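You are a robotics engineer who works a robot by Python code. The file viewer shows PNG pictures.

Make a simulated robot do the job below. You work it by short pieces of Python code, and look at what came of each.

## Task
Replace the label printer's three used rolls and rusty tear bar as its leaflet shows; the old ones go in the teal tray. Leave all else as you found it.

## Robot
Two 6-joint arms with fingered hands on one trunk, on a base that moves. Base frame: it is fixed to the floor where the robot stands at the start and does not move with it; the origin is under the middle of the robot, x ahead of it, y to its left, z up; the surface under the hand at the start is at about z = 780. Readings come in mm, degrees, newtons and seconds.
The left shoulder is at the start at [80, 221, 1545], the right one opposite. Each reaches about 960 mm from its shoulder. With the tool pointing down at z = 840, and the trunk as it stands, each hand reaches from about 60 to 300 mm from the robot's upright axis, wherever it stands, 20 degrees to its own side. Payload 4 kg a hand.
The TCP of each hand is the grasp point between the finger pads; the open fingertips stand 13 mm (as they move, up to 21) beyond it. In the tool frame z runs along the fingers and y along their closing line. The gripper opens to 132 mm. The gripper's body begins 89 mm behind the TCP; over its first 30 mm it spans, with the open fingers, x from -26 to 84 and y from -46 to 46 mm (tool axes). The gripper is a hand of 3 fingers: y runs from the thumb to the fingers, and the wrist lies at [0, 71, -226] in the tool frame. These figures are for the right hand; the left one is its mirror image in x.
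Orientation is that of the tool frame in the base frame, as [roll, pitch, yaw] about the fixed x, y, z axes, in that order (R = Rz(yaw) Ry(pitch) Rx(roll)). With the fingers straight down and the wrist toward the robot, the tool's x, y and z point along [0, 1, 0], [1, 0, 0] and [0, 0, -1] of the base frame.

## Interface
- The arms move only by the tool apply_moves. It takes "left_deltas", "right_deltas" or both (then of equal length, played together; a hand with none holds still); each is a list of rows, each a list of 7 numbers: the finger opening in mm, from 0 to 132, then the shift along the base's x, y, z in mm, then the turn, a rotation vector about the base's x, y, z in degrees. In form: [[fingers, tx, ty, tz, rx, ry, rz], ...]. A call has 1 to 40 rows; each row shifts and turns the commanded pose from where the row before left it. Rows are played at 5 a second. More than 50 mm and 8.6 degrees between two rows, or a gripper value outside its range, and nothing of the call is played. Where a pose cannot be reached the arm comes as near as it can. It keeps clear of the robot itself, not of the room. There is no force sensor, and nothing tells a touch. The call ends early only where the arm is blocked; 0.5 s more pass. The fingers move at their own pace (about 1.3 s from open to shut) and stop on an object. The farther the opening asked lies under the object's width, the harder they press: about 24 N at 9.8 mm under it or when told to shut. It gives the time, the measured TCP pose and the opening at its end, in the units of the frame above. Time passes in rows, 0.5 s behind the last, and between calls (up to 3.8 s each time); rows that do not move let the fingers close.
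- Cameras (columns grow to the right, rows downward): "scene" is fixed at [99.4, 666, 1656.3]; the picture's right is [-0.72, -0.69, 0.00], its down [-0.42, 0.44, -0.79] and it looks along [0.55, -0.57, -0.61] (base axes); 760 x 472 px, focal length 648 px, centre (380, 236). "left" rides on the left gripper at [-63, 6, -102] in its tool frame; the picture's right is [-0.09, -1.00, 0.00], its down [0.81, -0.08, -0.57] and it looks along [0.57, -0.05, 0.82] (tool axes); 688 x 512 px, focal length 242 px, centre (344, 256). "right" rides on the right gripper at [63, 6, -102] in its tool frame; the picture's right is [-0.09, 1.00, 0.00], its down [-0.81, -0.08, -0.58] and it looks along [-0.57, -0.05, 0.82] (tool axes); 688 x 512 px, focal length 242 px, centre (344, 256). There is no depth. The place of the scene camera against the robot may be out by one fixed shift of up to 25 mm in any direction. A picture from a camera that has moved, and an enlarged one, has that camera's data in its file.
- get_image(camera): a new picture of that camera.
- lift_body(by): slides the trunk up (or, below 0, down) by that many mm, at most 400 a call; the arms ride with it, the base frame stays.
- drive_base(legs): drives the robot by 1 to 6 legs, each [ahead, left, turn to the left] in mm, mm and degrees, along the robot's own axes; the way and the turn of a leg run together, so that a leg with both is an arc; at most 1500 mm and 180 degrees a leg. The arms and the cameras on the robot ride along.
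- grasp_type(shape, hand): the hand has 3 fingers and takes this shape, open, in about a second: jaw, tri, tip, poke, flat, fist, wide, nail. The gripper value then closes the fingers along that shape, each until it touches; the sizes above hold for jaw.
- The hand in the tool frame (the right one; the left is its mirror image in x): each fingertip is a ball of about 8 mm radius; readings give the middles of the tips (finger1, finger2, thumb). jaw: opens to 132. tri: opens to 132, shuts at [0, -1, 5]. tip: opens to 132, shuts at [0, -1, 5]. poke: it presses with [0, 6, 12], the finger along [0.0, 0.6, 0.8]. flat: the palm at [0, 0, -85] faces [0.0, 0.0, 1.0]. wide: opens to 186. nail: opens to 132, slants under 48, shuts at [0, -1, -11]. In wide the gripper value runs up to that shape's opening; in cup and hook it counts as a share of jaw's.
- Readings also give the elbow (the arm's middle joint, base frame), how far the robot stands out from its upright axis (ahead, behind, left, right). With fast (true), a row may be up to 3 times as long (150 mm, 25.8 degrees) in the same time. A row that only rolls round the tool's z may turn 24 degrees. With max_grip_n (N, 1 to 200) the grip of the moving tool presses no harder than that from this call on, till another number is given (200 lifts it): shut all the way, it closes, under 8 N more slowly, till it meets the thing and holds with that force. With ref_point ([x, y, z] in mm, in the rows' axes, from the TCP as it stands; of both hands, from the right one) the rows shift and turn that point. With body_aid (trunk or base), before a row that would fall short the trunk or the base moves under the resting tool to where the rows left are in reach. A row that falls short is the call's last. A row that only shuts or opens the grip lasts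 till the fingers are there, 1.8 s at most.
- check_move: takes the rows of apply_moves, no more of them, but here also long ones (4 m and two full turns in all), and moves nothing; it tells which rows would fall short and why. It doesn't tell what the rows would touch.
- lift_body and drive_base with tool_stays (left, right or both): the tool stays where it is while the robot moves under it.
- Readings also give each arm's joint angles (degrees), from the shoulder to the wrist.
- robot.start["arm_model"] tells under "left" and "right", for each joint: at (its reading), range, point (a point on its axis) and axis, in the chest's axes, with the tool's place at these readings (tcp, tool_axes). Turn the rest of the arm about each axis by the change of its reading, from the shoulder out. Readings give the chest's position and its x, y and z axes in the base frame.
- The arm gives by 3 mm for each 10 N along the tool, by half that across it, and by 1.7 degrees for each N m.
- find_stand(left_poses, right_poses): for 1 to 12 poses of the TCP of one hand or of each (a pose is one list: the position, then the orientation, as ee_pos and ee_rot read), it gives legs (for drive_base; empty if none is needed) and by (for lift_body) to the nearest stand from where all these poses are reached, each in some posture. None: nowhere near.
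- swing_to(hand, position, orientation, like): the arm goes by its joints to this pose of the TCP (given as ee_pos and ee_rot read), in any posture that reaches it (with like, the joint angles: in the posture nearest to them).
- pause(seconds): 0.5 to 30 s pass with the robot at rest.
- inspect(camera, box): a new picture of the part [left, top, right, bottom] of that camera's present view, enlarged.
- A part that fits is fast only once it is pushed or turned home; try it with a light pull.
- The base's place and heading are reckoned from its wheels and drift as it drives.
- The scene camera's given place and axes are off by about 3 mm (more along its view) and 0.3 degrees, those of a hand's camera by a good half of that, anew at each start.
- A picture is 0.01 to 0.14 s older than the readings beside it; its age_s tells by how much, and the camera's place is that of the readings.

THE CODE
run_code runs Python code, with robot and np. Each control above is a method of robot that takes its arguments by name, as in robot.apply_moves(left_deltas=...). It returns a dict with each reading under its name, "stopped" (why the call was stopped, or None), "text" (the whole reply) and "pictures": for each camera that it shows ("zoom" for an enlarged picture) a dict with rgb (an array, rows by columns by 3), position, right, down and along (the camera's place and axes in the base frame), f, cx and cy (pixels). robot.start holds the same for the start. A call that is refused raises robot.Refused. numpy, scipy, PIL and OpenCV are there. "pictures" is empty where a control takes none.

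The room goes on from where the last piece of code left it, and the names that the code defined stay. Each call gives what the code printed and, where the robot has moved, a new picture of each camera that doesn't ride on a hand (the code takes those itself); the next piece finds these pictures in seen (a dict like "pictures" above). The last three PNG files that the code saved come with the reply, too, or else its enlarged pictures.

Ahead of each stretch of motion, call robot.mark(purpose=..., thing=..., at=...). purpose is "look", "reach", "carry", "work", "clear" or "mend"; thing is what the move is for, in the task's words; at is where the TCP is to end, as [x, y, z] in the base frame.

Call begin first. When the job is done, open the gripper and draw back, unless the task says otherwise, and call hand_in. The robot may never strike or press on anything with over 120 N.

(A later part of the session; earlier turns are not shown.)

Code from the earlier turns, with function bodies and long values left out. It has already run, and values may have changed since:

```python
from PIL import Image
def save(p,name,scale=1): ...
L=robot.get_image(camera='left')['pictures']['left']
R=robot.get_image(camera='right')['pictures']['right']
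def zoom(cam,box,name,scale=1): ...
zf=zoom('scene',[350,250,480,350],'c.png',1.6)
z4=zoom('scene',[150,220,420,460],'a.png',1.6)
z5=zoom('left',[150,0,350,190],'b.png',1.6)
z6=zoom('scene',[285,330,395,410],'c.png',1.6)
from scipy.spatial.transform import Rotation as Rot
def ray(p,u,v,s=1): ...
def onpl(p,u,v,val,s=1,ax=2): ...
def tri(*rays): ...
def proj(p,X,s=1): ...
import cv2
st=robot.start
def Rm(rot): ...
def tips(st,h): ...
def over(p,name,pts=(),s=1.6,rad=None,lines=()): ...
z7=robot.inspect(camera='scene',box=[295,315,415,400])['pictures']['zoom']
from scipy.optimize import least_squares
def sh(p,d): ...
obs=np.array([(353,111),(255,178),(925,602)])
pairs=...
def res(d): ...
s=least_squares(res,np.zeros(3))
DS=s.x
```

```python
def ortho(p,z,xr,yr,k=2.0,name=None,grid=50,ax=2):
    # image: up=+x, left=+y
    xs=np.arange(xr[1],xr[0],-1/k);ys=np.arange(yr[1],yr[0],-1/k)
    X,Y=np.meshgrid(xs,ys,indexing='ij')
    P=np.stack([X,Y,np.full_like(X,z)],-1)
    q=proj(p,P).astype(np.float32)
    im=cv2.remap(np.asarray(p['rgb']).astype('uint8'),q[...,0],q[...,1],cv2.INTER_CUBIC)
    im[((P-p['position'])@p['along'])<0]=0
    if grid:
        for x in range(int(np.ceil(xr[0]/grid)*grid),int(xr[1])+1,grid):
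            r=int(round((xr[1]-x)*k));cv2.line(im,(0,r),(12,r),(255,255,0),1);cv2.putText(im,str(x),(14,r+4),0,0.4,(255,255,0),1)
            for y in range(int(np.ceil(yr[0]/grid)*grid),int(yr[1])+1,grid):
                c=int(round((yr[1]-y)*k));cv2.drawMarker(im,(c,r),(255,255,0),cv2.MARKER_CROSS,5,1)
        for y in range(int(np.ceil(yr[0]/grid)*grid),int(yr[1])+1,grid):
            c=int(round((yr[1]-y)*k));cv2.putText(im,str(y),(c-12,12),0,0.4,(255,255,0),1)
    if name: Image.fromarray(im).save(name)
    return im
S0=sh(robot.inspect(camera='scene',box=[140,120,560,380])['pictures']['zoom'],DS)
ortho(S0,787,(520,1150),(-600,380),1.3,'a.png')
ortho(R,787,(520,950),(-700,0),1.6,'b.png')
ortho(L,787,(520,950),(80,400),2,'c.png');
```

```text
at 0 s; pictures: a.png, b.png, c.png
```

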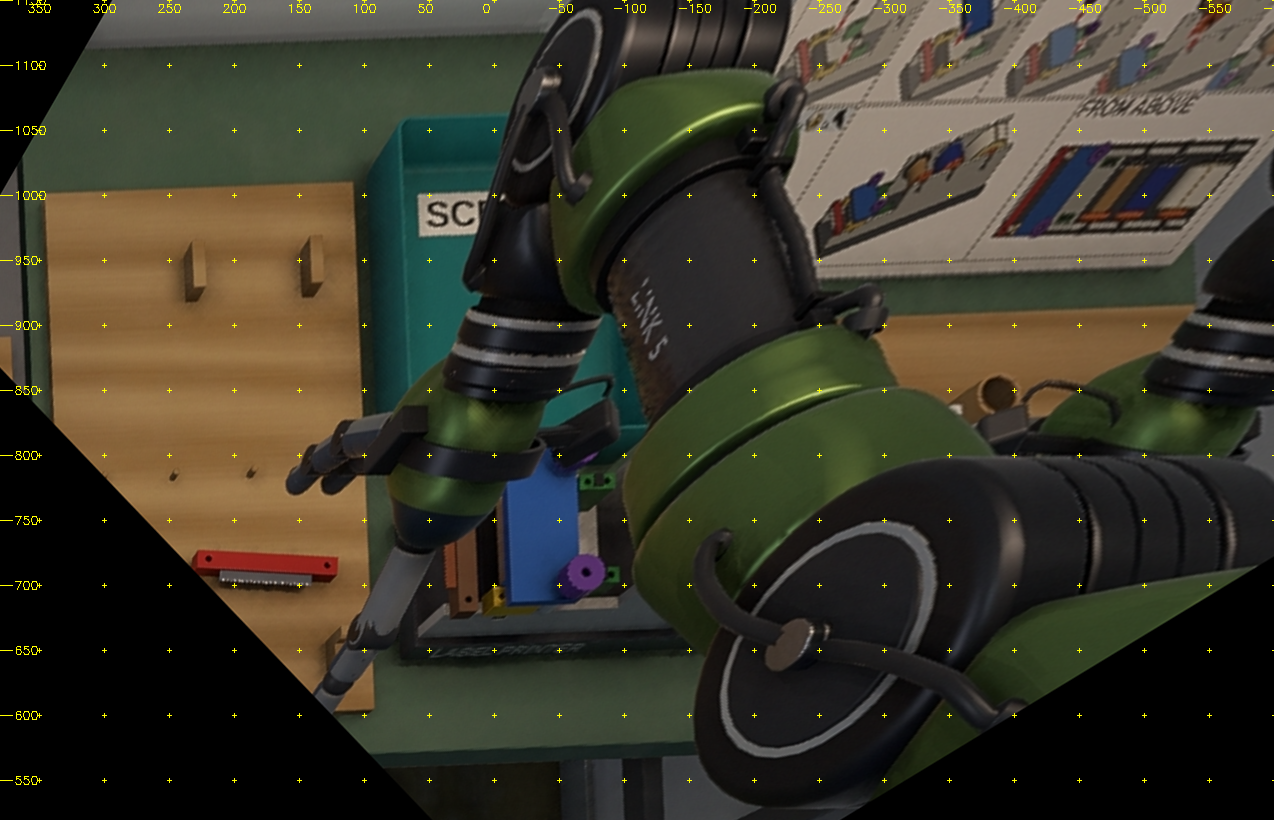

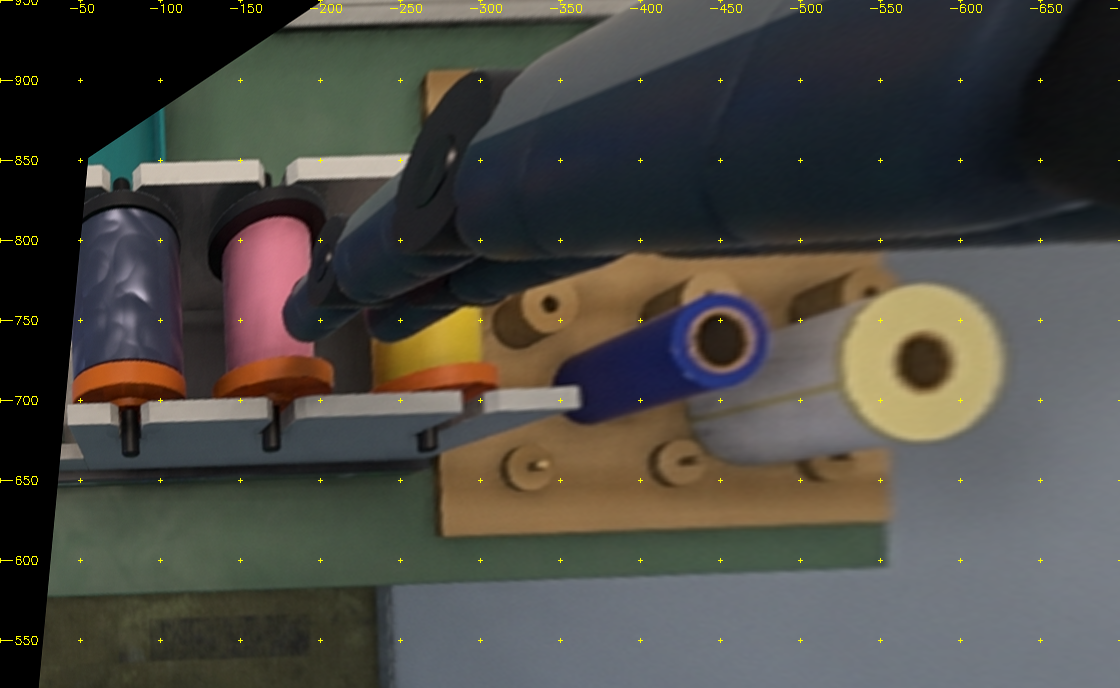

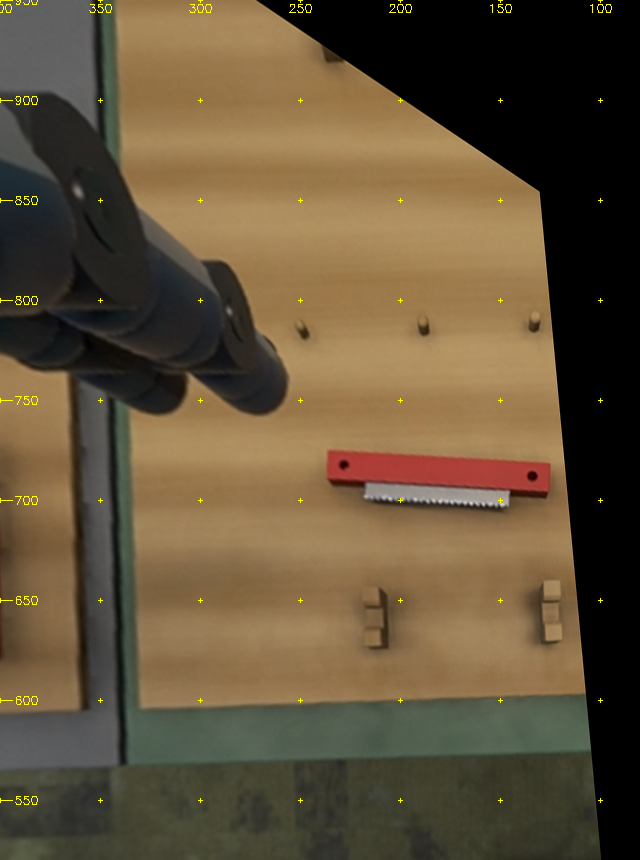

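```python
zl=robot.inspect(camera='scene',box=[295,45,475,215])['pictures']['zoom']
def pn(p,a,b,s=1):
    n=np.cross(ray(p,*a,s)[1],ray(p,*b,s)[1]);return n/np.linalg.norm(n)
ntop=pn(zl,(150,185),(495,26));nr=pn(zl,(495,26),(609,336));nl=pn(zl,(150,185),(240,390))
hd=np.cross(ntop,[0,0,1]);hd/=np.linalg.norm(hd);hd*=-np.sign(hd[1])
vd=np.cross(nr,hd);vd/=np.linalg.norm(vd);vd*=np.sign(vd[2])
print(hd*100,vd*100,nl@vd)
nn=np.cross(hd,vd)
O=onpl(sh(zl,DS),609,336,781)
print(O)
def rect(p,ur,vr,k):
    us=np.arange(ur[0],ur[1],1/k);vs=np.arange(vr[1],vr[0],-1/k)
    V,U=np.meshgrid(vs,us,indexing='ij')
    P=O+U[...,None]*hd+V[...,None]*vd
    q=proj(sh(p,DS),P).astype(np.float32)
    return cv2.remap(np.asarray(p['rgb']).astype('uint8'),q[...,0],q[...,1],cv2.INTER_CUBIC)
zz=robot.inspect(camera='scene',box=[400,130,475,195])['pictures']['zoom']
def gam(im,g=0.7): return (255*(im/255.)**g).astype('uint8')
Image.fromarray(gam(rect(zz,(-165,-5),(5,95),8))).save('a.png')
zz2=robot.inspect(camera='scene',box=[385,95,460,150])['pictures']['zoom']
Image.fromarray(gam(rect(zz2,(-165,-5),(85,190),8))).save('b.png')
zz3=robot.inspect(camera='scene',box=[350,150,430,215])['pictures']['zoom']
Image.fromarray(gam(rect(zz3,(-320,-150),(0,100),7))).save('c.png')
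```

```text
[  3.4 -99.9  -0. ] [50.   1.7 86.6] -0.007626854804316565
[ 948.1 -524.8  781. ]
at 0 s; pictures: a.png, b.png, c.png
```

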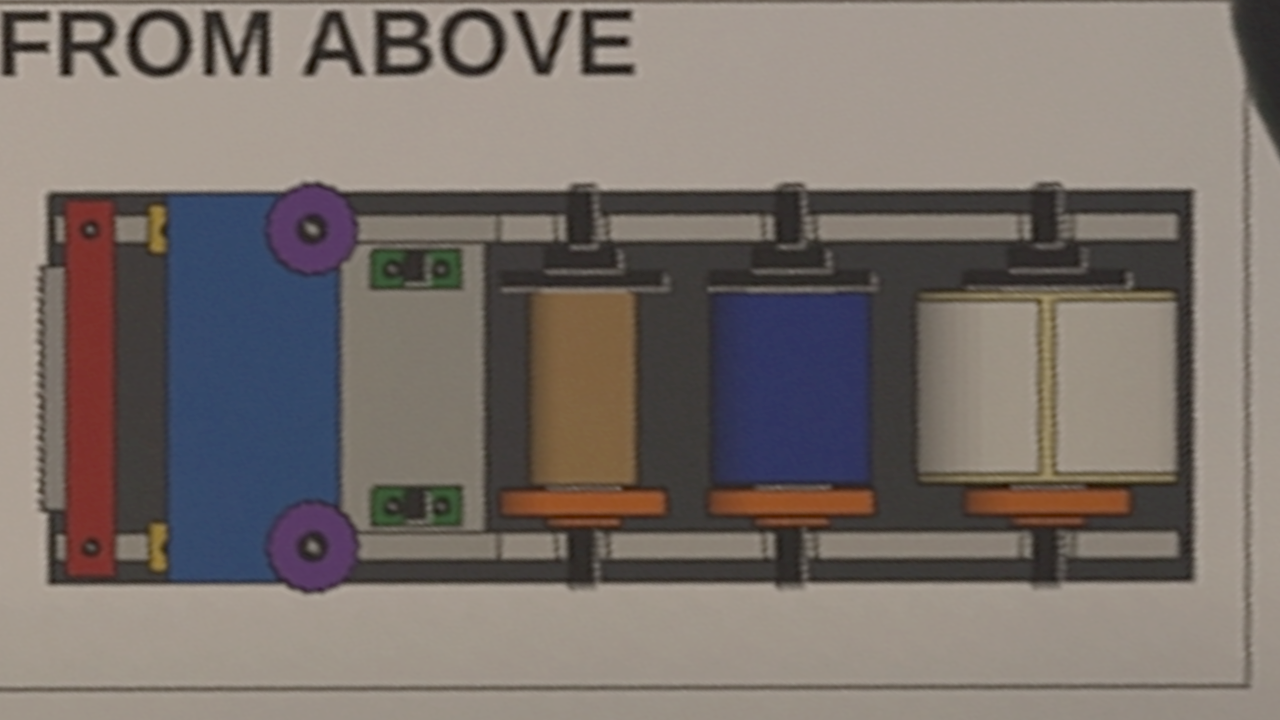

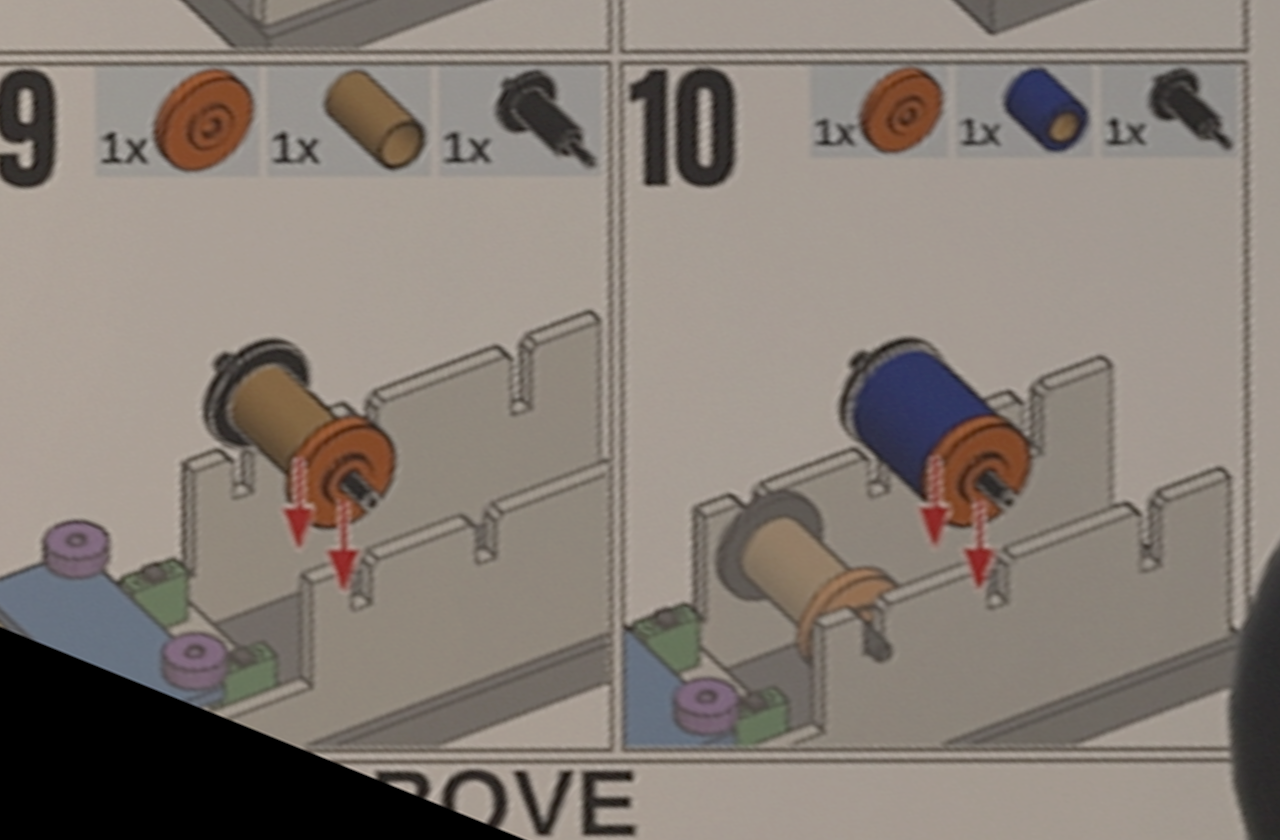

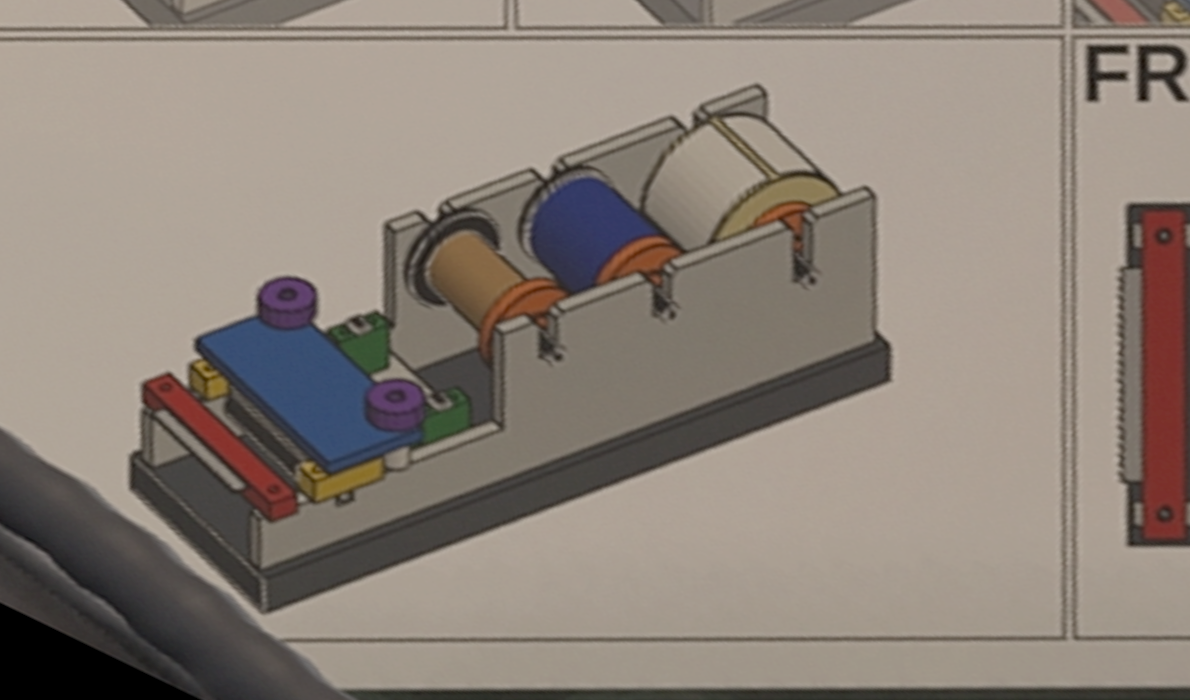

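```python
print('wall',onpl(R,510,368,0,1.5),onpl(R,192,400,0,1.5),onpl(R,20,422,0,1.5))
Sc=sh(robot.start['pictures']['scene'],DS)
print('wall scene',onpl(Sc,548,373,0),onpl(Sc,755,462,0))
print('leg',onpl(Sc,524,420,0))
# printer: old bar near hole / corners
for z in (825,830,835): print(z,onpl(sh(zf,DS),493,550,z,1.6))
print('base corner',onpl(sh(z7,DS),1003,320,781,1.6))
print('wall corner bottom/top',[onpl(sh(z7,DS),988,236,z,1.6) for z in (793,797,800)])
for z in (860,864,867,870):
    print(z,'stub ends',onpl(R,632,113,z,1.5),onpl(R,975,60,z,1.5),onpl(R,626,272,z,1.5),onpl(R,617,389,z,1.5))
AM=robot.start['arm_model']
def fk(h,q):
    m=AM[h];Rr=np.eye(3);t=np.zeros(3);pts=[];axs=[]
    for i in range(7):
        p=np.array(m['point'][i]);a=np.array(m['axis'][i])
        pts.append(Rr@p+t);axs.append(Rr@a)
        if i==2: continue
        Ri=Rot.from_rotvec(a/np.linalg.norm(a)*np.radians(q[i]-m['at'][i])).as_matrix()
        t=Rr@(p-Ri@p)+t;Rr=Rr@Ri
    return Rr@np.array(m['tcp'])+t,Rr@np.array(m['tool_axes']).T,np.array(pts),np.array(axs)
IDX=[0,1,3,4,5,6]
def ik(h,P,Rt,q0,it=60):
    q=np.array(q0,float)
    for k in range(it):
        p,r,pts,axs=fk(h,q)
        e=np.r_[P-p,200*Rot.from_matrix(Rt@r.T).as_rotvec()]
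        if np.linalg.norm(e)<0.05: break
        J=np.array([np.r_[np.cross(axs[i],p-pts[i]),200*axs[i]] for i in IDX]).T
        dq=np.linalg.solve(J.T@J+25*np.eye(6),J.T@e)
        n=np.abs(dq).max()
        if n>0.3:dq*=0.3/n
        q[IDX]+=np.degrees(dq)
    return q,np.linalg.norm(e)
def marg(h,q):
    r=np.array(AM[h]['range'])[IDX];qq=np.array(q)[IDX]
    return np.minimum(qq-r[:,0],r[:,1]-qq).min()
print(fk('left',AM['left']['at'])[:2])
import inspect as I
print([m for m in dir(robot) if not m.startswith('_')])
```

```text
wall [ 520.3 -737.5    0. ] [-630.5 -766.7    0. ] [-1337.   -805.4     0. ]
wall scene [ 698.5 -737.     0. ] [  87.1 -863.2   -0. ]
leg [ 651.  -525.6    0. ]
825 [663.8  48.5 825. ]
830 [660.5  52.3 830. ]
835 [657.2  56.  835. ]
base corner [645.3  68.4 781. ]
wall corner bottom/top [array([655.6,  62. , 793. ]), array([653.1,  64.8, 797. ]), array([651.2,  66.9, 800. ])]
860 stub ends [647.7 -81.3 860. ] [768.9 -77.4 860. ] [ 650.3 -143.   860. ] [ 650.6 -212.6  860. ]
864 stub ends [646.7 -81.3 864. ] [765.1 -77.5 864. ] [ 649.3 -141.6  864. ] [ 649.5 -209.6  864. ]
867 stub ends [645.9 -81.4 867. ] [762.2 -77.6 867. ] [ 648.4 -140.5  867. ] [ 648.7 -207.3  867. ]
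870 stub ends [645.2 -81.4 870. ] [759.3 -77.6 870. ] [ 647.6 -139.5  870. ] [ 647.9 -205.1  870. ]
(array([ 594.4,  220.6, -610.5]), array([[ 0.,  1.,  0.],
       [ 1., -0.,  0.],
       [ 0.,  0., -1.]]))
['Refused', 'start']
at 0 s; pictures: none, as the robot has not moved
```

```python
def Rx(a): return Rot.from_euler('x',a,degrees=True).as_matrix()
def Ry(a): return Rot.from_euler('y',a,degrees=True).as_matrix()
def Rz(a): return Rot.from_euler('z',a,degrees=True).as_matrix()
R0=np.array([[0,1,0],[1,0,0],[0,0,-1.]]).T
def down(yaw): return Rz(yaw)@R0       # yaw = direction of tool y
AL=1.8
def inpr(phi,th=25,al=None): return Rz(AL if al is None else al)@Rx(-phi)@Ry(-th)@down(-90)   # left hand in printer; phi>0: hand leans to +y
def upr(h,th=25): return Rz(h+180)@Ry(90)@Ry(-th)@down(-90)
print(inpr(40)*100,upr(-45)*100)
v=lambda *a:np.array(a,float)
LP=[('oldbar',v(700,58,835),down(1.8)),('oldbar_up',v(700,58,900),down(1.8)),('tray_bar',v(865,20,810),Ry(-20)@down(90)),('newbar',v(710,180,795),down(87)),('bar2',v(700,58,835),down(1.8)),
 ('r1',v(705,-79,868),inpr(40)),('r1up',v(705,-79,940),inpr(40)),('s3up',v(760,-512,940),upr(-45)),('s3',v(760,-512,842),upr(-45)),('s3up',v(760,-512,940),upr(-45)),('tray',v(900,-40,810),inpr(0)),
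 ('core',v(802,-320,830),down(-90)),('core_s3',v(760,-512,950),down(-90)),('core_s3',v(760,-512,860),down(-90)),('s3',v(760,-512,842),upr(-45)),('r1in',v(705,-79,868),inpr(20)),('r2',v(707,-139,868),inpr(0)),('s3',v(760,-512,842),upr(-45)),
 ('blue',v(708,-368,815),upr(-15)),('s3',v(760,-512,842),upr(-45)),('r2in',v(707,-139,868),inpr(-22)),('r3',v(709,-211,861),inpr(-10)),('s3',v(760,-512,842),upr(-45)),('white',v(698,-465,818),upr(-15)),('s3',v(760,-512,842),upr(-45)),('r3up',v(709,-211,930),inpr(-35)),('r3in',v(709,-211,861),inpr(-35))]
RP=[('wait',v(760,-560,1000),down(-90)),('collar',v(760,-512,882),down(-135)),('up',v(760,-512,930),down(-135)),('park',v(700,-600,1000),down(-135))]
def slerp(Ra,Rb,t): return Rot.from_rotvec(Rot.from_matrix(Rb@Ra.T).as_rotvec()*t).as_matrix()@Ra
def chain(h,PL,stand,verbose=False,n=3):
    bx,by,hd_,cz=stand;C=v(bx+5,by,cz);Rc=Rz(hd_)
    q=np.array(AM[h]['at']);prev=None;worst=99
    for name,P,Rt in PL:
        m=99
        for t in (np.linspace(0,1,n+1)[1:] if prev else [1]):
            Pt=P if not prev else prev[0]+(P-prev[0])*t
            Rr=Rt if not prev else slerp(prev[1],Rt,t)
            q,e=ik(h,Rc.T@(Pt-C),Rc.T@Rr,q,25)
            m=min(m,marg(h,q)-e)
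        prev=(P,Rt);worst=min(worst,m)
        if verbose:
            p,r,pts,axs=fk(h,q);print(name.ljust(10),q[IDX],round(m,1),'elbow',C+Rc@pts[3],'wrist',C+Rc@pts[5])
    return worst
import time
t0=time.time()
chain('left',LP,(200,-280,0,1480),True);chain('right',RP,(200,-280,0,1480),True);print(time.time()-t0)
```

```text
[[ 89.7   2.4  44.1]
 [ 30.  -76.6 -56.9]
 [ 32.4  64.3 -69.4]] [[-29.9  70.7  64.1]
 [ 29.9  70.7 -64.1]
 [-90.6  -0.  -42.3]]
oldbar     [  13.7   21.2   60.7   -9.  -121.2  -13.8] -6.2 elbow [ 446.6  -18.8 1145.1] wrist [ 770.6   60.3 1060.6]
oldbar_up  [  13.7   19.4   74.3  -10.5 -132.8  -16.3] -17.8 elbow [ 436.7  -21.3 1140. ] wrist [ 770.6   60.3 1125.6]
tray_bar   [ 16.5  30.2  39.3  46.6 -71.7  49.9] -5.2 elbow [ 492.8    3.5 1176.2] wrist [ 787.8   90.6 1022. ]
newbar     [ 35.6  31.5  36.8  30.2 -95.3  46.9] 19.7 elbow [ 466.2   73.6 1181.3] wrist [ 713.6  250.5 1020.6]
bar2       [  13.7   21.2   60.7   -9.  -121.2  -13.8] -6.2 elbow [ 446.6  -18.8 1145.1] wrist [ 770.6   60.3 1060.6]
r1         [  9.5  -7.5  98.   -0.2 -71.6 -81.5] 4.4 elbow [ 269.6  -61.3 1103.7] wrist [ 607.3   -4.7 1070.1]
r1up       [  9.5  -7.4 109.9  -0.1 -83.6 -81.5] 31.4 elbow [ 270.1  -61.2 1103.7] wrist [ 607.3   -4.7 1142. ]
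s3up       [-33.9  14.7  65.9  73.4 -53.   19.3] 16.7 elbow [ 390.2 -132.9 1127.7] wrist [ 665.3 -317.5 1035.3]
s3         [-33.9  27.2  27.5  94.3 -50.1 -13.7] 25.5 elbow [ 450.9 -173.9 1164.9] wrist [ 665.3 -317.5  937.3]
s3up       [-33.9  14.7  65.9  73.4 -53.   19.3] 43.8 elbow [ 390.1 -132.8 1127.7] wrist [ 665.3 -317.4 1035.3]
tray       [ -5.9  31.5  35.6 -51.  -61.  -49.5] 23.0 elbow [ 507.7  -82.8 1181.4] wrist [ 806.9 -113.6 1014.5]
core       [-32.4  55.5  -0.5 -32.  -80.4 -44.7] -31.4 elbow [ 559.3 -236.7 1300.5] wrist [ 778.2 -375.2 1074.1]
core_s3    [ -47.5   58.6   16.6  -24.8 -104.7  -41.7] -42.4 elbow [ 510.  -310.  1318.5] wrist [ 727.5 -546.5 1195.7]
core_s3    [-47.5  61.1  -0.5 -22.9 -90.4 -35.3] -89.5 elbow [ 514.2 -314.9 1332.9] wrist [ 703.4 -520.5 1132.3]
s3         [-33.9  42.   -3.4 107.  -53.1 -34. ] -42.8 elbow [ 511.9 -215.1 1227.7] wrist [ 665.3 -317.5  937.4]
r1in       [  -3.3   75.7  -76.6 -127.4  -29.7   55.5] -78.7 elbow [ 651.8  -81.  1425.7] wrist [ 609.6  -78.4 1084.3]
r2         [-24.7  74.3 -68.7 -84.7 -46.2  28. ] -77.4 elbow [ 617.  -214.6 1416.5] wrist [ 614.  -212.6 1072.5]
s3         [-33.9  41.9  -3.3 107.  -53.1 -34. ] -57.7 elbow [ 511.8 -215.  1227.6] wrist [ 665.3 -317.5  937.3]
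blue       [-37.2  47.2 -39.3 158.1 -63.7 -70. ] -41.3 elbow [ 520.  -241.2 1254.2] wrist [ 528.8 -246.9  910.3]
s3         [-33.9  41.9  -3.3 107.  -53.1 -34. ] -35.6 elbow [ 511.8 -215.  1227.6] wrist [ 665.3 -317.5  937.3]
r2in       [-33.8  67.4 -54.  -69.8 -70.2  11.4] -56.0 elbow [ 579.6 -260.4 1372.4] wrist [ 616.2 -284.  1031.2]
r3         [-37.7  70.  -53.8 -64.1 -60.9  12.4] -56.1 elbow [ 569.  -282.9 1388.8] wrist [ 617.  -319.  1050.1]
s3         [-33.9  41.9  -3.3 107.  -53.1 -34. ] -46.5 elbow [ 511.8 -215.  1227.6] wrist [ 665.3 -317.5  937.3]
white      [-50.2  46.3 -27.7 170.9 -52.6 -70. ] -29.7 elbow [ 470.7 -287.7 1249.3] wrist [ 518.8 -343.9  913.3]
s3         [-33.9  41.9  -3.3 107.  -53.1 -34. ] -27.3 elbow [ 511.8 -215.  1227.6] wrist [ 665.3 -317.5  937.3]
r3up       [-44.3  69.1 -44.5 -61.  -90.1  -1.4] -46.5 elbow [ 540.5 -313.5 1383.3] wrist [ 619.2 -389.1 1057. ]
r3in       [-44.3  55.8 -25.3 -61.1 -92.9  -6.4] -41.0 elbow [ 517.3 -290.8 1301.6] wrist [ 619.2 -389.   988. ]
wait       [  15.1   19.8   90.5   43.2 -115.2   92.4] -0.2 elbow [ 437.9 -543.6 1141.1] wrist [ 759.9 -630.6 1225.6]
collar     [  8.1   8.   87.   32.7 -71.6 123. ] 13.8 elbow [ 369.3 -513.7 1114.6] wrist [ 710.  -561.9 1107.6]
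up         [  8.1   8.3  94.6  31.6 -78.3 127.3] 36.7 elbow [ 371.6 -514.  1115.2] wrist [ 710.  -561.9 1155.6]
park       [ 21.9   5.5 110.1  36.4 -96.1 123.6] 18.9 elbow [ 349.  -528.6 1111. ] wrist [ 650.  -649.9 1225.6]
0.3728764057159424
at 0 s; pictures: none, as the robot has not moved
```

```python
LB=[('oldbar',v(700,58,835),down(1.8)),('oldbar_up',v(700,58,890),down(1.8)),('tray_bar',v(870,30,805),Ry(-20)@down(90)),('up',v(800,120,880),down(87)),('newbar',v(710,180,795),down(87)),('oldbar_up',v(700,58,880),down(1.8)),('bar2',v(700,58,835),down(1.8))]
S3=v(760,-512,842);U=v(0,0,95)
LR=[('r1',v(705,-79,868),inpr(40)),('r1up',v(705,-79,940),inpr(40)),('s3up',S3+U,upr(-45)),('s3',S3,upr(-45)),('s3up',S3+U,upr(-45)),('tray',v(900,-40,810),inpr(0,30)),
 ('core',v(802,-320,820),upr(0,45)),('core_s3',S3+U,upr(-45,45)),('core_s3',S3,upr(-45,45)),('s3',S3,upr(-45)),('r1in',v(705,-79,868),inpr(20)),('r2',v(707,-139,868),inpr(0)),('s3',S3,upr(-45)),
 ('blue',v(708,-368,815),upr(-15)),('s3',S3,upr(-45)),('r2in',v(707,-139,868),inpr(-22)),('r3',v(709,-211,861),inpr(-10)),('s3',S3,upr(-45)),('white',v(698,-465,818),upr(-15)),('s3',S3,upr(-45)),('r3up',v(709,-211,930),inpr(-35)),('r3in',v(709,-211,861),inpr(-35))]
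RP=[('wait',v(740,-540,960),down(-120)),('collar',v(760,-512,882),down(-135)),('up',v(760,-512,930),down(-135)),('park',v(720,-590,980),down(-135))]
out=[]
for bx in (100,150,200,230):
  for by in (-50,-150,-250,-300,-350):
    for cz in (1400,1440,1480,1520,1560):
        s_=(bx,by,0,cz)
        out.append((s_,round(chain('left',LB,s_,n=2),1),round(chain('left',LR,s_,n=2),1) if by<-200 else -99,round(chain('right',RP,s_,n=2),1) if by<-200 else -99))
for o in sorted(out,key=lambda o:-o[1])[:12]: print(o)
print()
for o in sorted(out,key=lambda o:-min(o[2:]))[:12]: print(o)
```

```text
((230, -150, 0, 1560), np.float64(-6.0), -99, -99)
((200, -300, 0, 1520), np.float64(-8.2), np.float64(-71.3), np.float64(28.1))
((230, -50, 0, 1520), np.float64(-10.9), -99, -99)
((200, -150, 0, 1520), np.float64(-11.2), -99, -99)
((230, -250, 0, 1520), np.float64(-12.2), np.float64(-47.9), np.float64(23.1))
((200, -350, 0, 1480), np.float64(-12.6), np.float64(-2.9), np.float64(26.5))
((230, -150, 0, 1520), np.float64(-13.3), -99, -99)
((230, -350, 0, 1480), np.float64(-14.6), np.float64(-5.3), np.float64(25.5))
((200, -300, 0, 1480), np.float64(-15.3), np.float64(-0.0), np.float64(23.0))
((200, -50, 0, 1480), np.float64(-15.8), -99, -99)
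((200, -150, 0, 1560), np.float64(-16.3), -99, -99)
((200, -250, 0, 1480), np.float64(-17.2), np.float64(-78.2), np.float64(19.7))

((230, -350, 0, 1520), np.float64(-41.7), np.float64(1.8), np.float64(30.9))
((200, -300, 0, 1480), np.float64(-15.3), np.float64(-0.0), np.float64(23.0))
((150, -300, 0, 1440), np.float64(-17.5), np.float64(-1.2), np.float64(20.7))
((230, -300, 0, 1480), np.float64(-17.2), np.float64(-2.7), np.float64(21.7))
((200, -350, 0, 1480), np.float64(-12.6), np.float64(-2.9), np.float64(26.5))
((200, -250, 0, 1440), np.float64(-23.8), np.float64(-3.6), np.float64(14.7))
((150, -250, 0, 1400), np.float64(-26.0), np.float64(-3.7), np.float64(13.3))
((100, -350, 0, 1400), np.float64(-34.1), np.float64(-4.1), np.float64(22.1))
((150, -350, 0, 1440), np.float64(-35.8), np.float64(-4.7), np.float64(23.7))
((230, -350, 0, 1480), np.float64(-14.6), np.float64(-5.3), np.float64(25.5))
((100, -300, 0, 1440), np.float64(-39.2), np.float64(-5.5), np.float64(24.3))
((230, -250, 0, 1440), np.float64(-25.6), np.float64(-6.5), np.float64(13.0))
at 0 s; pictures: none, as the robot has not moved
```

```python
chain('left',LB,(200,-150,0,1520),True,n=4);print()
chain('left',LR,(200,-320,0,1470),True,n=4)
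print()
for yaw in (1.8,-178.2):
  for h in ('left','right'):
    for s_ in [(0,0,0,1400),(100,-150,0,1400),(100,-150,0,1480),(200,-150,0,1500),(200,-320,0,1470),(150,150,0,1480)]:
        best=[]
        for q0 in ([0,20,0,60,0,-90,0],[0,20,0,60,0,-50,150],[0,20,0,60,0,-50,-150],[0,20,0,60,150,60,0],[0,20,0,60,-150,60,0]):
            q,e=ik(h,v(700,58,835)-v(s_[0]+5,s_[1],s_[3]),down(yaw),q0)
            if e<1: best.append((round(marg(h,q),1),q[IDX]))
        if best: print(yaw,h,s_,max(best,key=lambda b:b[0]))
```

```text
oldbar     [  -1.2   20.8   54.2    2.2 -115.2    3.2] -0.3 elbow [ 449.5   67.  1184.1] wrist [ 770.6   60.3 1060.6]
oldbar_up  [  -1.2   17.9   68.2    2.4 -126.2    3.7] -11.2 elbow [ 431.9   67.4 1175.8] wrist [ 770.6   60.3 1115.6]
tray_bar   [  3.4  36.3  19.1  54.6 -53.7  46.1] 1.1 elbow [ 532.4   85.4 1241.4] wrist [ 792.7  100.6 1017. ]
up         [ 12.9  27.7  51.4  38.2 -91.7  70.9] 23.3 elbow [ 483.1  117.1 1206.7] wrist [ 803.6  190.5 1105.6]
newbar     [ 22.6  20.2  47.9  35.4 -88.6  57. ] 23.6 elbow [ 433.2  134.1 1182.2] wrist [ 713.6  250.5 1020.6]
oldbar_up  [  -1.2   18.2   66.     2.4 -124.3    3.6] -9.3 elbow [ 434.1   67.4 1176.7] wrist [ 770.6   60.3 1105.6]
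bar2       [  -1.2   20.9   54.2    2.2 -115.2    3.2] -7.2 elbow [ 449.6   67.  1184.1] wrist [ 770.6   60.3 1060.6]

r1         [ 16.2  -6.3  98.5   2.1 -73.4 -88.4] 41.6 elbow [ 277.7 -100.3 1093.5] wrist [ 607.3   -4.7 1070. ]
r1up       [ 16.2  -5.9 110.1   2.  -85.5 -88. ] 29.5 elbow [ 280.2  -99.6 1093.5] wrist [ 607.3   -4.7 1142. ]
s3up       [-29.6  10.7  72.5  71.9 -57.9  20.8] 15.1 elbow [ 373.7 -152.1 1109.3] wrist [ 665.3 -317.5 1032.3]
s3         [-29.6  18.6  44.   85.9 -53.8  -3.7] 41.9 elbow [ 415.9 -176.2 1127.6] wrist [ 665.3 -317.5  937.4]
s3up       [-29.6  10.7  72.5  71.9 -57.9  20.8] 51.2 elbow [ 373.7 -152.1 1109.3] wrist [ 665.3 -317.5 1032.3]
tray       [ -1.7  25.7  45.6 -51.9 -57.6 -51.6] 16.2 elbow [ 477.3 -105.1 1149.7] wrist [ 789.5 -114.1 1005.4]
core       [-22.5   4.8  70.8  48.6 -31.   63. ] 32.2 elbow [ 344.9 -126.  1100.2] wrist [ 642.4 -249.4  979.5]
core_s3    [-31.   16.4  75.5  53.8 -69.5  49.4] 45.4 elbow [ 402.9 -172.7 1121.9] wrist [ 697.1 -349.2 1096.5]
core_s3    [-31.   20.7  52.9  61.2 -59.6  32.3] 47.9 elbow [ 424.6 -185.9 1133.5] wrist [ 697.1 -349.2 1001.5]
s3         [-29.6  18.6  44.   85.9 -53.8  -3.8] 41.9 elbow [ 415.9 -176.2 1127.6] wrist [ 665.3 -317.4  937.3]
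r1in       [  3.6  -8.  102.5 -21.6 -74.8 -77. ] 20.0 elbow [ 266.4 -100.3 1093.8] wrist [ 609.6  -78.4 1084.3]
r2         [-18.8  -4.5  97.1 -45.7 -87.5 -60.3] 27.5 elbow [ 288.8 -102.1 1093.7] wrist [ 613.9 -212.6 1072.5]
s3         [-29.6  18.6  44.   85.9 -53.8  -3.8] 10.4 elbow [ 415.9 -176.2 1127.6] wrist [ 665.3 -317.5  937.3]
blue       [-30.8  -6.2  70.1 100.2 -25.9  -3.9] 52.7 elbow [ 278.5  -98.  1093.5] wrist [ 528.7 -246.9  910.3]
s3         [-29.6  18.6  44.   85.9 -53.8  -3.8] 42.0 elbow [ 416.  -176.2 1127.6] wrist [ 665.3 -317.5  937.3]
r2in       [-28.9   1.1  84.1 -65.2 -97.2 -56.4] 1.2 elbow [ 320.3 -121.1 1096.4] wrist [ 616.2 -284.  1031.1]
r3         [-33.2   3.5  84.5 -54.2 -98.5 -51.3] 16.5 elbow [ 331.9 -132.8 1098.7] wrist [ 617.  -319.  1050.1]
s3         [-29.6  18.6  44.   85.9 -53.8  -3.8] 5.7 elbow [ 415.9 -176.2 1127.6] wrist [ 665.3 -317.5  937.3]
white      [-45.9   1.9  62.  120.2 -13.2 -18. ] 43.8 elbow [ 315.8 -135.5 1097. ] wrist [ 518.8 -343.9  913.3]
s3         [-29.6  18.6  44.   85.9 -53.8  -3.8] 42.0 elbow [ 416.  -176.2 1127.6] wrist [ 665.3 -317.5  937.3]
r3up       [ -40.6   10.5   77.1  -76.4 -112.1  -62. ] -10.5 elbow [ 360.8 -167.9 1108.8] wrist [ 619.2 -389.  1057. ]
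r3in       [ -40.6   13.8   60.7  -71.7 -108.5  -48.5] 3.7 elbow [ 376.4 -181.4 1115.5] wrist [ 619.2 -389.   988. ]

1.8 left (100, -150, 0, 1400) (np.float64(-11.2), array([  -1. ,   36.1,   50. ,    2.2, -126.2,    3.5]))
1.8 left (200, -150, 0, 1500) (np.float64(-4.5), array([  -1.2,   19.5,   59.9,    2.2, -119.5,    3.4]))
1.8 left (200, -320, 0, 1470) (np.float64(-6.2), array([  18.1,   22.9,   59.9,  -12.2, -121.2,  -18.9]))
1.8 right (150, 150, 0, 1480) (np.float64(1.1), array([ -13.7,   33. ,   41.6,    8.3, -113.9,   12.5]))
-178.2 left (0, 0, 0, 1400) (np.float64(15.9), array([ -16.7,   32.2,   56.7,  -15. ,  -51.6, -156.1]))
-178.2 left (100, -150, 0, 1400) (np.float64(-3.8), array([  -1.9,   10.5,   89.2,   -2.7,  -60. , -175.8]))
-178.2 left (100, -150, 0, 1480) (np.float64(-2.9), array([  -1.9,   11.2,   74.9,   -3.3,  -46.4, -174.9]))
-178.2 left (200, -150, 0, 1500) (np.float64(-2.1), array([  -2.4,   -4.1,   89.7,   -3.8,  -45.9, -174.1]))
-178.2 left (200, -320, 0, 1470) (np.float64(19.9), array([ 24. ,   0.2,  90.1,  17.4, -53.9, 152.1]))
-178.2 left (150, 150, 0, 1480) (np.float64(44.6), array([ -38.3,   21.9,   59.7,  -30.9,  -53.4, -127.4]))
-178.2 right (0, 0, 0, 1400) (np.float64(27.6), array([ -26.8,   43. ,   37.6,  -22.2,  -45.7, -144.4]))
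-178.2 right (100, -150, 0, 1400) (np.float64(32.5), array([ -43.6,   44.7,   34.5,  -32.7,  -52.2, -124.1]))
-178.2 right (200, -150, 0, 1500) (np.float64(33.7), array([ -50.8,   34.3,   35.7,  -39.9,  -48.9, -109.7]))
-178.2 right (150, 150, 0, 1480) (np.float64(13.0), array([ -17.7,    6.2,   81.4,  -13.3,  -49.6, -159. ]))
at 0 s; pictures: none, as the robot has not moved
```

```python
ST=robot.start
CMD={h:[np.array(ST[h+'_ee_pos'],float),Rm(ST[h+'_ee_rot']),132.] for h in ('left','right')}
def pose(h): return np.array(ST[h+'_ee_pos'],float),Rm(ST[h+'_ee_rot'])
def sync(h=None):
    for k in ([h] if h else ['left','right']):
        CMD[k][0],CMD[k][1]=pose(k)
def ang(Ra,Rb): return np.degrees(Rot.from_matrix(Rb@Ra.T).magnitude())
def dense(start,wps):
    # wps: (P,R,g[,blend fraction mm]) ; corners are rounded
    pts=[list(start)]+[list(w) for w in wps]
    for i in range(1,len(pts)):
        for j in range(3):
            if pts[i][j] is None: pts[i][j]=pts[i-1][j]
        pts[i][0]=np.array(pts[i][0],float)
    def mix(a,b,t): return [a[0]+(b[0]-a[0])*t,slerp(a[1],b[1],t),a[2]+(b[2]-a[2])*t]
    def ln(a,b): return max(np.linalg.norm(b[0]-a[0]),ang(a[1],b[1])*5,1e-6)
    out=[pts[0][:3]];cur=pts[0][:3]
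    for i in range(1,len(pts)):
        b=pts[i];r=b[3] if len(b)>3 and i<len(pts)-1 else 0
        if r>0:
            a0=mix(b,pts[i-1],min(r/ln(pts[i-1],b),0.5));a1=mix(b,pts[i+1],min(r/ln(b,pts[i+1]),0.5))
        else: a0=b[:3]
        n=int(ln(cur,a0)/3)+1
        out+=[mix(cur,a0,t) for t in np.linspace(0,1,n+1)[1:]];cur=a0
        if r>0:
            out+=[mix(mix(a0,b,t),mix(b,a1,t),t) for t in np.linspace(0,1,15)[1:]];cur=a1
    return out
def sample(D,vp=40,vr=8,n=None,ease=True):
    s=np.r_[0,np.cumsum([max(np.linalg.norm(b[0]-a[0])/vp,ang(a[1],b[1])/vr,abs(b[2]-a[2])/25,1e-9) for a,b in zip(D,D[1:])])]
    def prof(n):
        w=np.ones(n)
        if ease and n>=4: w[0]=0.5;w[-1]=0.3;w[-2]=0.7
        elif ease and n>=2: w[-1]=0.6
        return w
    if n is None:
        n=1
        while prof(n).sum()<s[-1]: n+=1
    w=np.cumsum(prof(n));w=w/w[-1]*s[-1];out=[]
    for x in w:
        i=min(max(np.searchsorted(s,x),1),len(s)-1);t=min((x-s[i-1])/(s[i]-s[i-1]),1);a,b=D[i-1],D[i]
        out.append([a[0]+(b[0]-a[0])*t,slerp(a[1],b[1],t),a[2]+(b[2]-a[2])*t])
    return out
def torows(start,S):
    rows=[];a=start
    for b in S:
        rows.append([float(np.clip(b[2],0,132))]+[float(x) for x in b[0]-a[0]]+[float(x) for x in np.degrees(Rot.from_matrix(b[1]@a[1].T).as_rotvec())]);a=b
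    return rows
def chest(): return np.array(ST['chest position']),np.array(ST['chest axes']).T
def joints(h,S,verbose=False):
    C,Rc=chest();q=np.array(ST[h+'_joint angles']);out=[]
    for P,Rt,g in S:
        q,e=ik(h,Rc.T@(P-C),Rc.T@Rt,q);out.append((q.copy(),marg(h,q)-e))
        if verbose:
            p,r,pts,axs=fk(h,q);print(P,q[IDX],round(out[-1][1],1),'el',C+Rc@pts[3],'wr',C+Rc@pts[5])
    return out
def plan(left=None,right=None,vp=40,vr=8,ease=True):
    W={h:w for h,w in (('left',left),('right',right)) if w}
    D={h:dense(CMD[h],w) for h,w in W.items()}
    n=max(len(sample(d,vp,vr,ease=ease)) for d in D.values())
    return {h:sample(d,vp,vr,n,ease) for h,d in D.items()}
def check(PL,verbose=False):
    for h,S in PL.items():
        J=joints(h,S,verbose);print(h,len(S),'rows; min margin',round(min(j[1] for j in J),1),'end',J[-1][0][IDX])
    if len(list(PL.values())[0])<=40:
        print(robot.check_move(**{h+'_deltas':torows(CMD[h],S) for h,S in PL.items()})['text'])
def rep(hs=('left','right')):
    for h in hs:
        P,Rr=pose(h)
        print(h,P,np.array(ST[h+'_ee_rot']),'w',ST[h+'_gripper_width'],'| meas-cmd',P-CMD[h][0],np.degrees(Rot.from_matrix(Rr@CMD[h][1].T).as_rotvec()),'| q',np.array(ST[h+'_joint angles'])[IDX],'tips',ST[h+'_fingertips'])
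    print('t',ST['t'],'stopped',ST['stopped'],'chest',ST['chest position'])
def run(PL,hold=0,**kw):
    global ST
    PL={h:S+[S[-1]]*hold for h,S in PL.items()}
    n=len(list(PL.values())[0])
    for i in range(0,n,40):
        ST=robot.apply_moves(**{h+'_deltas':torows(CMD[h],S[i:i+40]) for h,S in PL.items()},**kw)
        for h,S in PL.items(): CMD[h]=[x.copy() if hasattr(x,'copy') else x for x in S[i:i+40][-1]]
        if ST['stopped']:
            print('STOPPED',ST['text']);break
    rep(PL.keys());return not ST['stopped']
def grip(h,g,n=1,**kw):
    return run({h:[[CMD[h][0],CMD[h][1],g]]*n},**kw)
def pic(c): 
    p=robot.get_image(camera=c)['pictures'][c]
    return sh(p,DS) if c=='scene' else p
def zm(c,box):
    p=robot.inspect(camera=c,box=[int(round(b)) for b in box])['pictures']['zoom']
    return sh(p,DS) if c=='scene' else p
def zat(c,X,half):
    p=pic(c);q=proj(p,X);H,W=p['rgb'].shape[:2];hw=half*W/H
    x0=np.clip(q[0]-hw,0,W-2*hw);y0=np.clip(q[1]-half,0,H-2*half)
    return zm(c,[x0,y0,x0+2*hw,y0+2*half])
# stand 1: (200,0), trunk -100
s1=(200,0,0,1444)
LB=[('a',v(700,100,930),down(-90)),('pre',v(700,58,900),down(-178.2)),('oldbar',v(700,58,835),down(-178.2)),('up',v(700,58,900),down(-178.2)),('tray_bar',v(890,40,802),down(-178.2)),('up',v(800,120,880),down(-130)),('newbar',v(710,180,800),down(-93)),('bar2',v(700,58,835),down(-178.2))]
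chain('left',LB,s1,True)
PL=plan(left=[(v(540,170,985),down(-90),132,60),(v(500,58,1020),down(-178.2),124)],right=[(v(520,-210,1110),down(-135),70)])
check(PL,True)
```

```text
a          [ -24.5   13.3   94.   -41.9 -119.   -82.8] -4.0 elbow [ 393.   169.4 1088.7] wrist [ 700.    29.4 1155.6]
pre        [ -25.3    1.2  104.1  -18.1  -69.8 -152.1] 13.3 elbow [ 322.4  201.  1070.5] wrist [ 629.4   55.8 1125.6]
oldbar     [ -25.3    0.6   94.   -19.8  -59.6 -148.2] 21.1 elbow [ 318.5  202.8 1070. ] wrist [ 629.4   55.8 1060.6]
up         [ -25.3    1.2  104.1  -18.1  -69.8 -152.1] 19.9 elbow [ 322.4  201.  1070.5] wrist [ 629.4   55.8 1125.6]
tray_bar   [ -18.8   36.8   35.4  -22.3  -36.3 -145.6] 19.6 elbow [ 521.8  138.7 1167.5] wrist [ 819.4   37.8 1027.6]
up         [ -18.1   18.4   78.4  -37.   -81.7 -111.5] 33.3 elbow [ 427.6  172.7 1101.2] wrist [ 754.6   65.9 1105.6]
newbar     [-14.6   9.7  77.1 -39.1 -95.1 -79.1] 19.9 elbow [ 377.9  195.2 1081.5] wrist [ 706.3  109.5 1025.6]
bar2       [ -25.3    0.6   94.   -19.8  -59.6 -148.2] 23.8 elbow [ 318.5  202.8 1070. ] wrist [ 629.4   55.8 1060.6]
[597.9 219.7 932. ] [  -0.5   39.3   36.7   -2.4 -116.    -3.7] -1.0 el [ 346.4  218.3 1277.5] wr [ 668.8  215.2 1157.5]
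[592.6 215.1 936.9] [  -1.9   36.7   42.1   -7.2 -118.3  -11.1] -3.3 el [ 334.2  212.1 1266. ] wr [ 662.1  201.  1162.4]
[587.3 210.6 941.8] [  -3.4   34.4   47.1  -12.  -119.8  -18.8] -4.8 el [ 322.2  206.5 1255.6] wr [ 654.1  186.9 1167.3]
[581.9 206.  946.7] [  -4.8   32.    51.9  -16.9 -120.6  -26.8] -5.6 el [ 310.   201.4 1246.1] wr [ 644.8  173.4 1172.2]
[576.6 201.4 951.5] [  -6.2   29.8   56.5  -21.5 -120.7  -34.8] -5.7 el [ 297.6  197.1 1237.2] wr [ 634.3  160.4 1177.1]
[571.3 196.8 956.4] [  -7.6   27.5   60.9  -25.8 -120.1  -42.7] -5.1 el [ 284.9  193.4 1228.9] wr [ 622.8  148.3 1182. ]
[565.9 192.3 961.3] [  -9.    25.3   65.3  -29.7 -118.9  -50.5] -3.9 el [ 272.1  190.4 1221.1] wr [ 610.2  137.1 1186.9]
[560.6 187.7 966.2] [ -10.3   23.1   69.5  -33.1 -117.1  -58.1] -2.1 el [ 259.   188.2 1213.9] wr [ 596.8  127.  1191.8]
[555.3 183.1 971. ] [ -11.5   21.    73.6  -35.9 -115.   -65.4] 0.0 el [ 245.8  186.8 1207.2] wr [ 582.7  118.  1196.6]
[549.9 178.5 975.9] [ -12.7   18.8   77.6  -38.1 -112.4  -72.4] 2.6 el [ 232.5  186.2 1201. ] wr [ 568.1  110.3 1201.5]
[544.7 173.6 980.7] [ -13.9   16.7   81.4  -39.6 -109.5  -79.1] 5.5 el [ 219.5  186.1 1195.5] wr [ 553.2  103.5 1206.3]
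[540.1 166.9 984.9] [ -15.2   14.8   84.8  -40.5 -106.4  -85.4] 8.6 el [ 207.3  186.2 1190.9] wr [ 538.8   96.3 1210.5]
[536.  158.4 988.5] [ -16.5   13.    87.8  -40.9 -103.1  -91.3] 11.9 el [ 196.2  186.2 1187. ] wr [ 524.9   88.7 1214.1]
[532.3 148.5 991.7] [-17.9  11.5  90.4 -40.7 -99.7 -97. ] 15.3 el [ 186.   186.3 1183.9] wr [ 511.8   80.9 1217.3]
[528.7 138.5 994.9] [ -19.2   10.    92.9  -40.1  -96.3 -102.6] 18.7 el [ 176.4  187.  1181.1] wr [ 499.1   74.4 1220.5]
[525.1 128.4 998. ] [ -20.4    8.6   95.2  -39.   -92.9 -108.2] 22.1 el [ 167.3  188.1 1178.7] wr [ 486.9   69.  1223.6]
[ 521.6  118.3 1001.1] [ -21.5    7.3   97.4  -37.4  -89.4 -114. ] 25.6 el [ 158.9  189.5 1176.7] wr [ 475.5   64.8 1226.7]
[ 518.   108.3 1004.3] [ -22.4    6.1   99.5  -35.3  -86.1 -119.9] 28.9 el [ 151.1  191.2 1174.9] wr [ 465.    61.6 1229.9]
[ 514.4   98.2 1007.4] [ -23.3    5.   101.3  -32.8  -82.9 -126. ] 32.1 el [ 144.2  193.  1173.5] wr [ 455.5   59.3 1233. ]
[ 510.8   88.2 1010.6] [ -23.9    4.   103.   -29.8  -79.9 -132.4] 35.1 el [ 138.1  194.8 1172.4] wr [ 447.1   57.7 1236.2]
[ 507.2   78.1 1013.7] [ -24.5    3.2  104.5  -26.2  -77.2 -139.1] 32.9 el [ 132.9  196.5 1171.5] wr [ 439.9   56.7 1239.3]
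[ 503.6   68.1 1016.9] [ -24.9    2.5  105.8  -22.2  -74.9 -146. ] 26.0 el [ 128.8  197.9 1170.8] wr [ 434.    56.1 1242.5]
[ 501.1   61.  1019.1] [ -25.2    2.1  106.6  -19.2  -73.5 -151.1] 20.9 el [ 126.6  198.7 1170.5] wr [ 430.6   55.9 1244.6]
[ 500.   58. 1020.] [ -25.3    2.   107.   -17.8  -73.  -153.3] 18.7 el [ 125.8  199.  1170.4] wr [ 429.4   55.8 1245.6]
left 24 rows; min margin -5.7 end [ -25.3    2.   107.   -17.8  -73.  -153.3]
[ 595.  -146.2  934.8] [  -6.9   39.5   36.6    7.1 -115.8   10.7] -0.8 el [ 345.7 -188.8 1278.8] wr [ 666.3 -150.  1160.1]
[ 591.6 -149.1  942.7] [  -5.9   37.    42.6   10.9 -118.4   16.8] -3.4 el [ 334.4 -194.5 1267.3] wr [ 662.1 -160.3 1168.1]
[ 588.2 -152.   950.7] [  -5.    34.9   47.8   14.8 -120.2   23.1] -5.2 el [ 324.1 -199.6 1257.8] wr [ 657.1 -170.5 1176.1]
[ 584.8 -154.9  958.7] [  -4.1   32.9   52.5   18.6 -121.4   29.6] -6.4 el [ 314.4 -204.4 1249.5] wr [ 651.4 -180.5 1184. ]
[ 581.4 -157.8  966.6] [  -3.1   31.    57.    22.4 -122.1   36.3] -7.1 el [ 305.  -208.7 1242. ] wr [ 645.  -190.1 1192. ]
[ 578.  -160.7  974.6] [  -2.2   29.2   61.2   26.  -122.2   43. ] -7.3 el [ 295.7 -212.7 1235.2] wr [ 637.8 -199.5 1200. ]
[ 574.5 -163.6  982.6] [  -1.3   27.5   65.3   29.4 -122.    49.6] -7.0 el [ 286.6 -216.3 1228.9] wr [ 630.  -208.4 1208. ]
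[ 571.1 -166.5  990.5] [  -0.4   25.9   69.3   32.5 -121.3   56.2] -6.3 el [ 277.6 -219.5 1223.1] wr [ 621.6 -216.8 1215.9]
[ 567.7 -169.4  998.5] [   0.4   24.3   73.1   35.2 -120.3   62.6] -5.3 el [ 268.6 -222.3 1217.7] wr [ 612.6 -224.6 1223.9]
[ 564.3 -172.3 1006.5] [   1.2   22.8   76.8   37.5 -119.    68.8] -4.0 el [ 259.7 -224.8 1212.8] wr [ 603.2 -231.9 1231.9]
[ 560.9 -175.2 1014.4] [   2.    21.3   80.4   39.4 -117.4   74.8] -2.4 el [ 250.9 -226.8 1208.2] wr [ 593.3 -238.5 1239.9]
[ 557.5 -178.1 1022.4] [   2.7   19.8   83.9   40.8 -115.6   80.7] -0.6 el [ 242.2 -228.6 1203.9] wr [ 583.1 -244.4 1247.9]
[ 554.1 -181.  1030.4] [   3.3   18.4   87.3   41.9 -113.7   86.4] 1.3 el [ 233.7 -229.9 1200. ] wr [ 572.6 -249.5 1255.8]
[ 550.7 -183.9 1038.3] [   3.9   17.    90.6   42.5 -111.7   92. ] 3.3 el [ 225.3 -231.  1196.4] wr [ 562.  -254.  1263.8]
[ 547.3 -186.8 1046.3] [   4.4   15.7   93.9   42.6 -109.6   97.5] 5.4 el [ 217.1 -231.7 1193.1] wr [ 551.1 -257.6 1271.8]
[ 543.9 -189.7 1054.2] [   4.9   14.4   97.    42.4 -107.5  102.8] 7.5 el [ 209.3 -232.1 1190.1] wr [ 540.3 -260.5 1279.8]
[ 540.5 -192.6 1062.2] [   5.3   13.2  100.1   41.7 -105.4  108.2] 9.6 el [ 201.7 -232.3 1187.5] wr [ 529.5 -262.6 1287.7]
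[ 537.  -195.5 1070.2] [   5.6   12.1  103.    40.7 -103.3  113.4] 11.7 el [ 194.5 -232.2 1185.1] wr [ 518.8 -263.9 1295.7]
[ 533.6 -198.4 1078.1] [   5.8   11.   105.9   39.3 -101.3  118.7] 13.7 el [ 187.7 -232.  1183. ] wr [ 508.3 -264.5 1303.7]
[ 530.2 -201.3 1086.1] [  5.9  10.  108.7  37.5 -99.5 123.9] 15.5 el [ 181.4 -231.5 1181.1] wr [ 498.2 -264.3 1311.7]
[ 526.8 -204.2 1094.1] [  5.9   9.1 111.3  35.3 -97.8 129.2] 17.2 el [ 175.7 -231.  1179.6] wr [ 488.3 -263.5 1319.6]
[ 523.4 -207.1 1102. ] [  5.9   8.3 113.8  32.8 -96.3 134.5] 18.7 el [ 170.5 -230.3 1178.2] wr [ 478.9 -262.  1327.6]
[ 521.  -209.1 1107.6] [  5.8   7.7 115.5  30.8 -95.4 138.2] 19.6 el [ 167.3 -229.8 1177.4] wr [ 472.6 -260.6 1333.2]
[ 520. -210. 1110.] [  5.7   7.5 116.2  30.  -95.  139.8] 20.0 el [ 166.  -229.6 1177.1] wr [ 470.  -259.9 1335.6]
right 24 rows; min margin -7.3 end [  5.7   7.5 116.2  30.  -95.  139.8]
left hand would fall short: row 1, 2, 3, 4, 5, 6, 7, 8, 9, 10, 11, 12, 13 (row 1: joint 5 at its end (1 is at the shoulder); short by 4.0 mm and 2.0 degrees; another posture of the arm reaches the last pose; with body_aid the robot looks for a place from which the rows are in reach)
right hand would fall short: row 1, 2, 3, 4, 5, 6, 7, 8, 9, 10, 11, 12, 13, 14, 15, 16, 17, 18, 19, 20, 21, 22, 23 (row 1: joint 5 at its end (1 is at the shoulder); short by 5.0 mm and 2.0 degrees; another posture of the arm reaches the last pose; with body_aid the robot looks for a place from which the rows are in reach)
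left fingertips at the last pose, as now bent (base frame): [[424.0, 66.0, 1017.0], [425.0, 42.0, 1017.0], [574.0, 59.0, 1018.0]]
right fingertips at the last pose, as now bent (base frame): [[474.0, -272.0, 1108.0], [457.0, -255.0, 1108.0], [571.0, -158.0, 1109.0]]
at 0 s; pictures: scene
```

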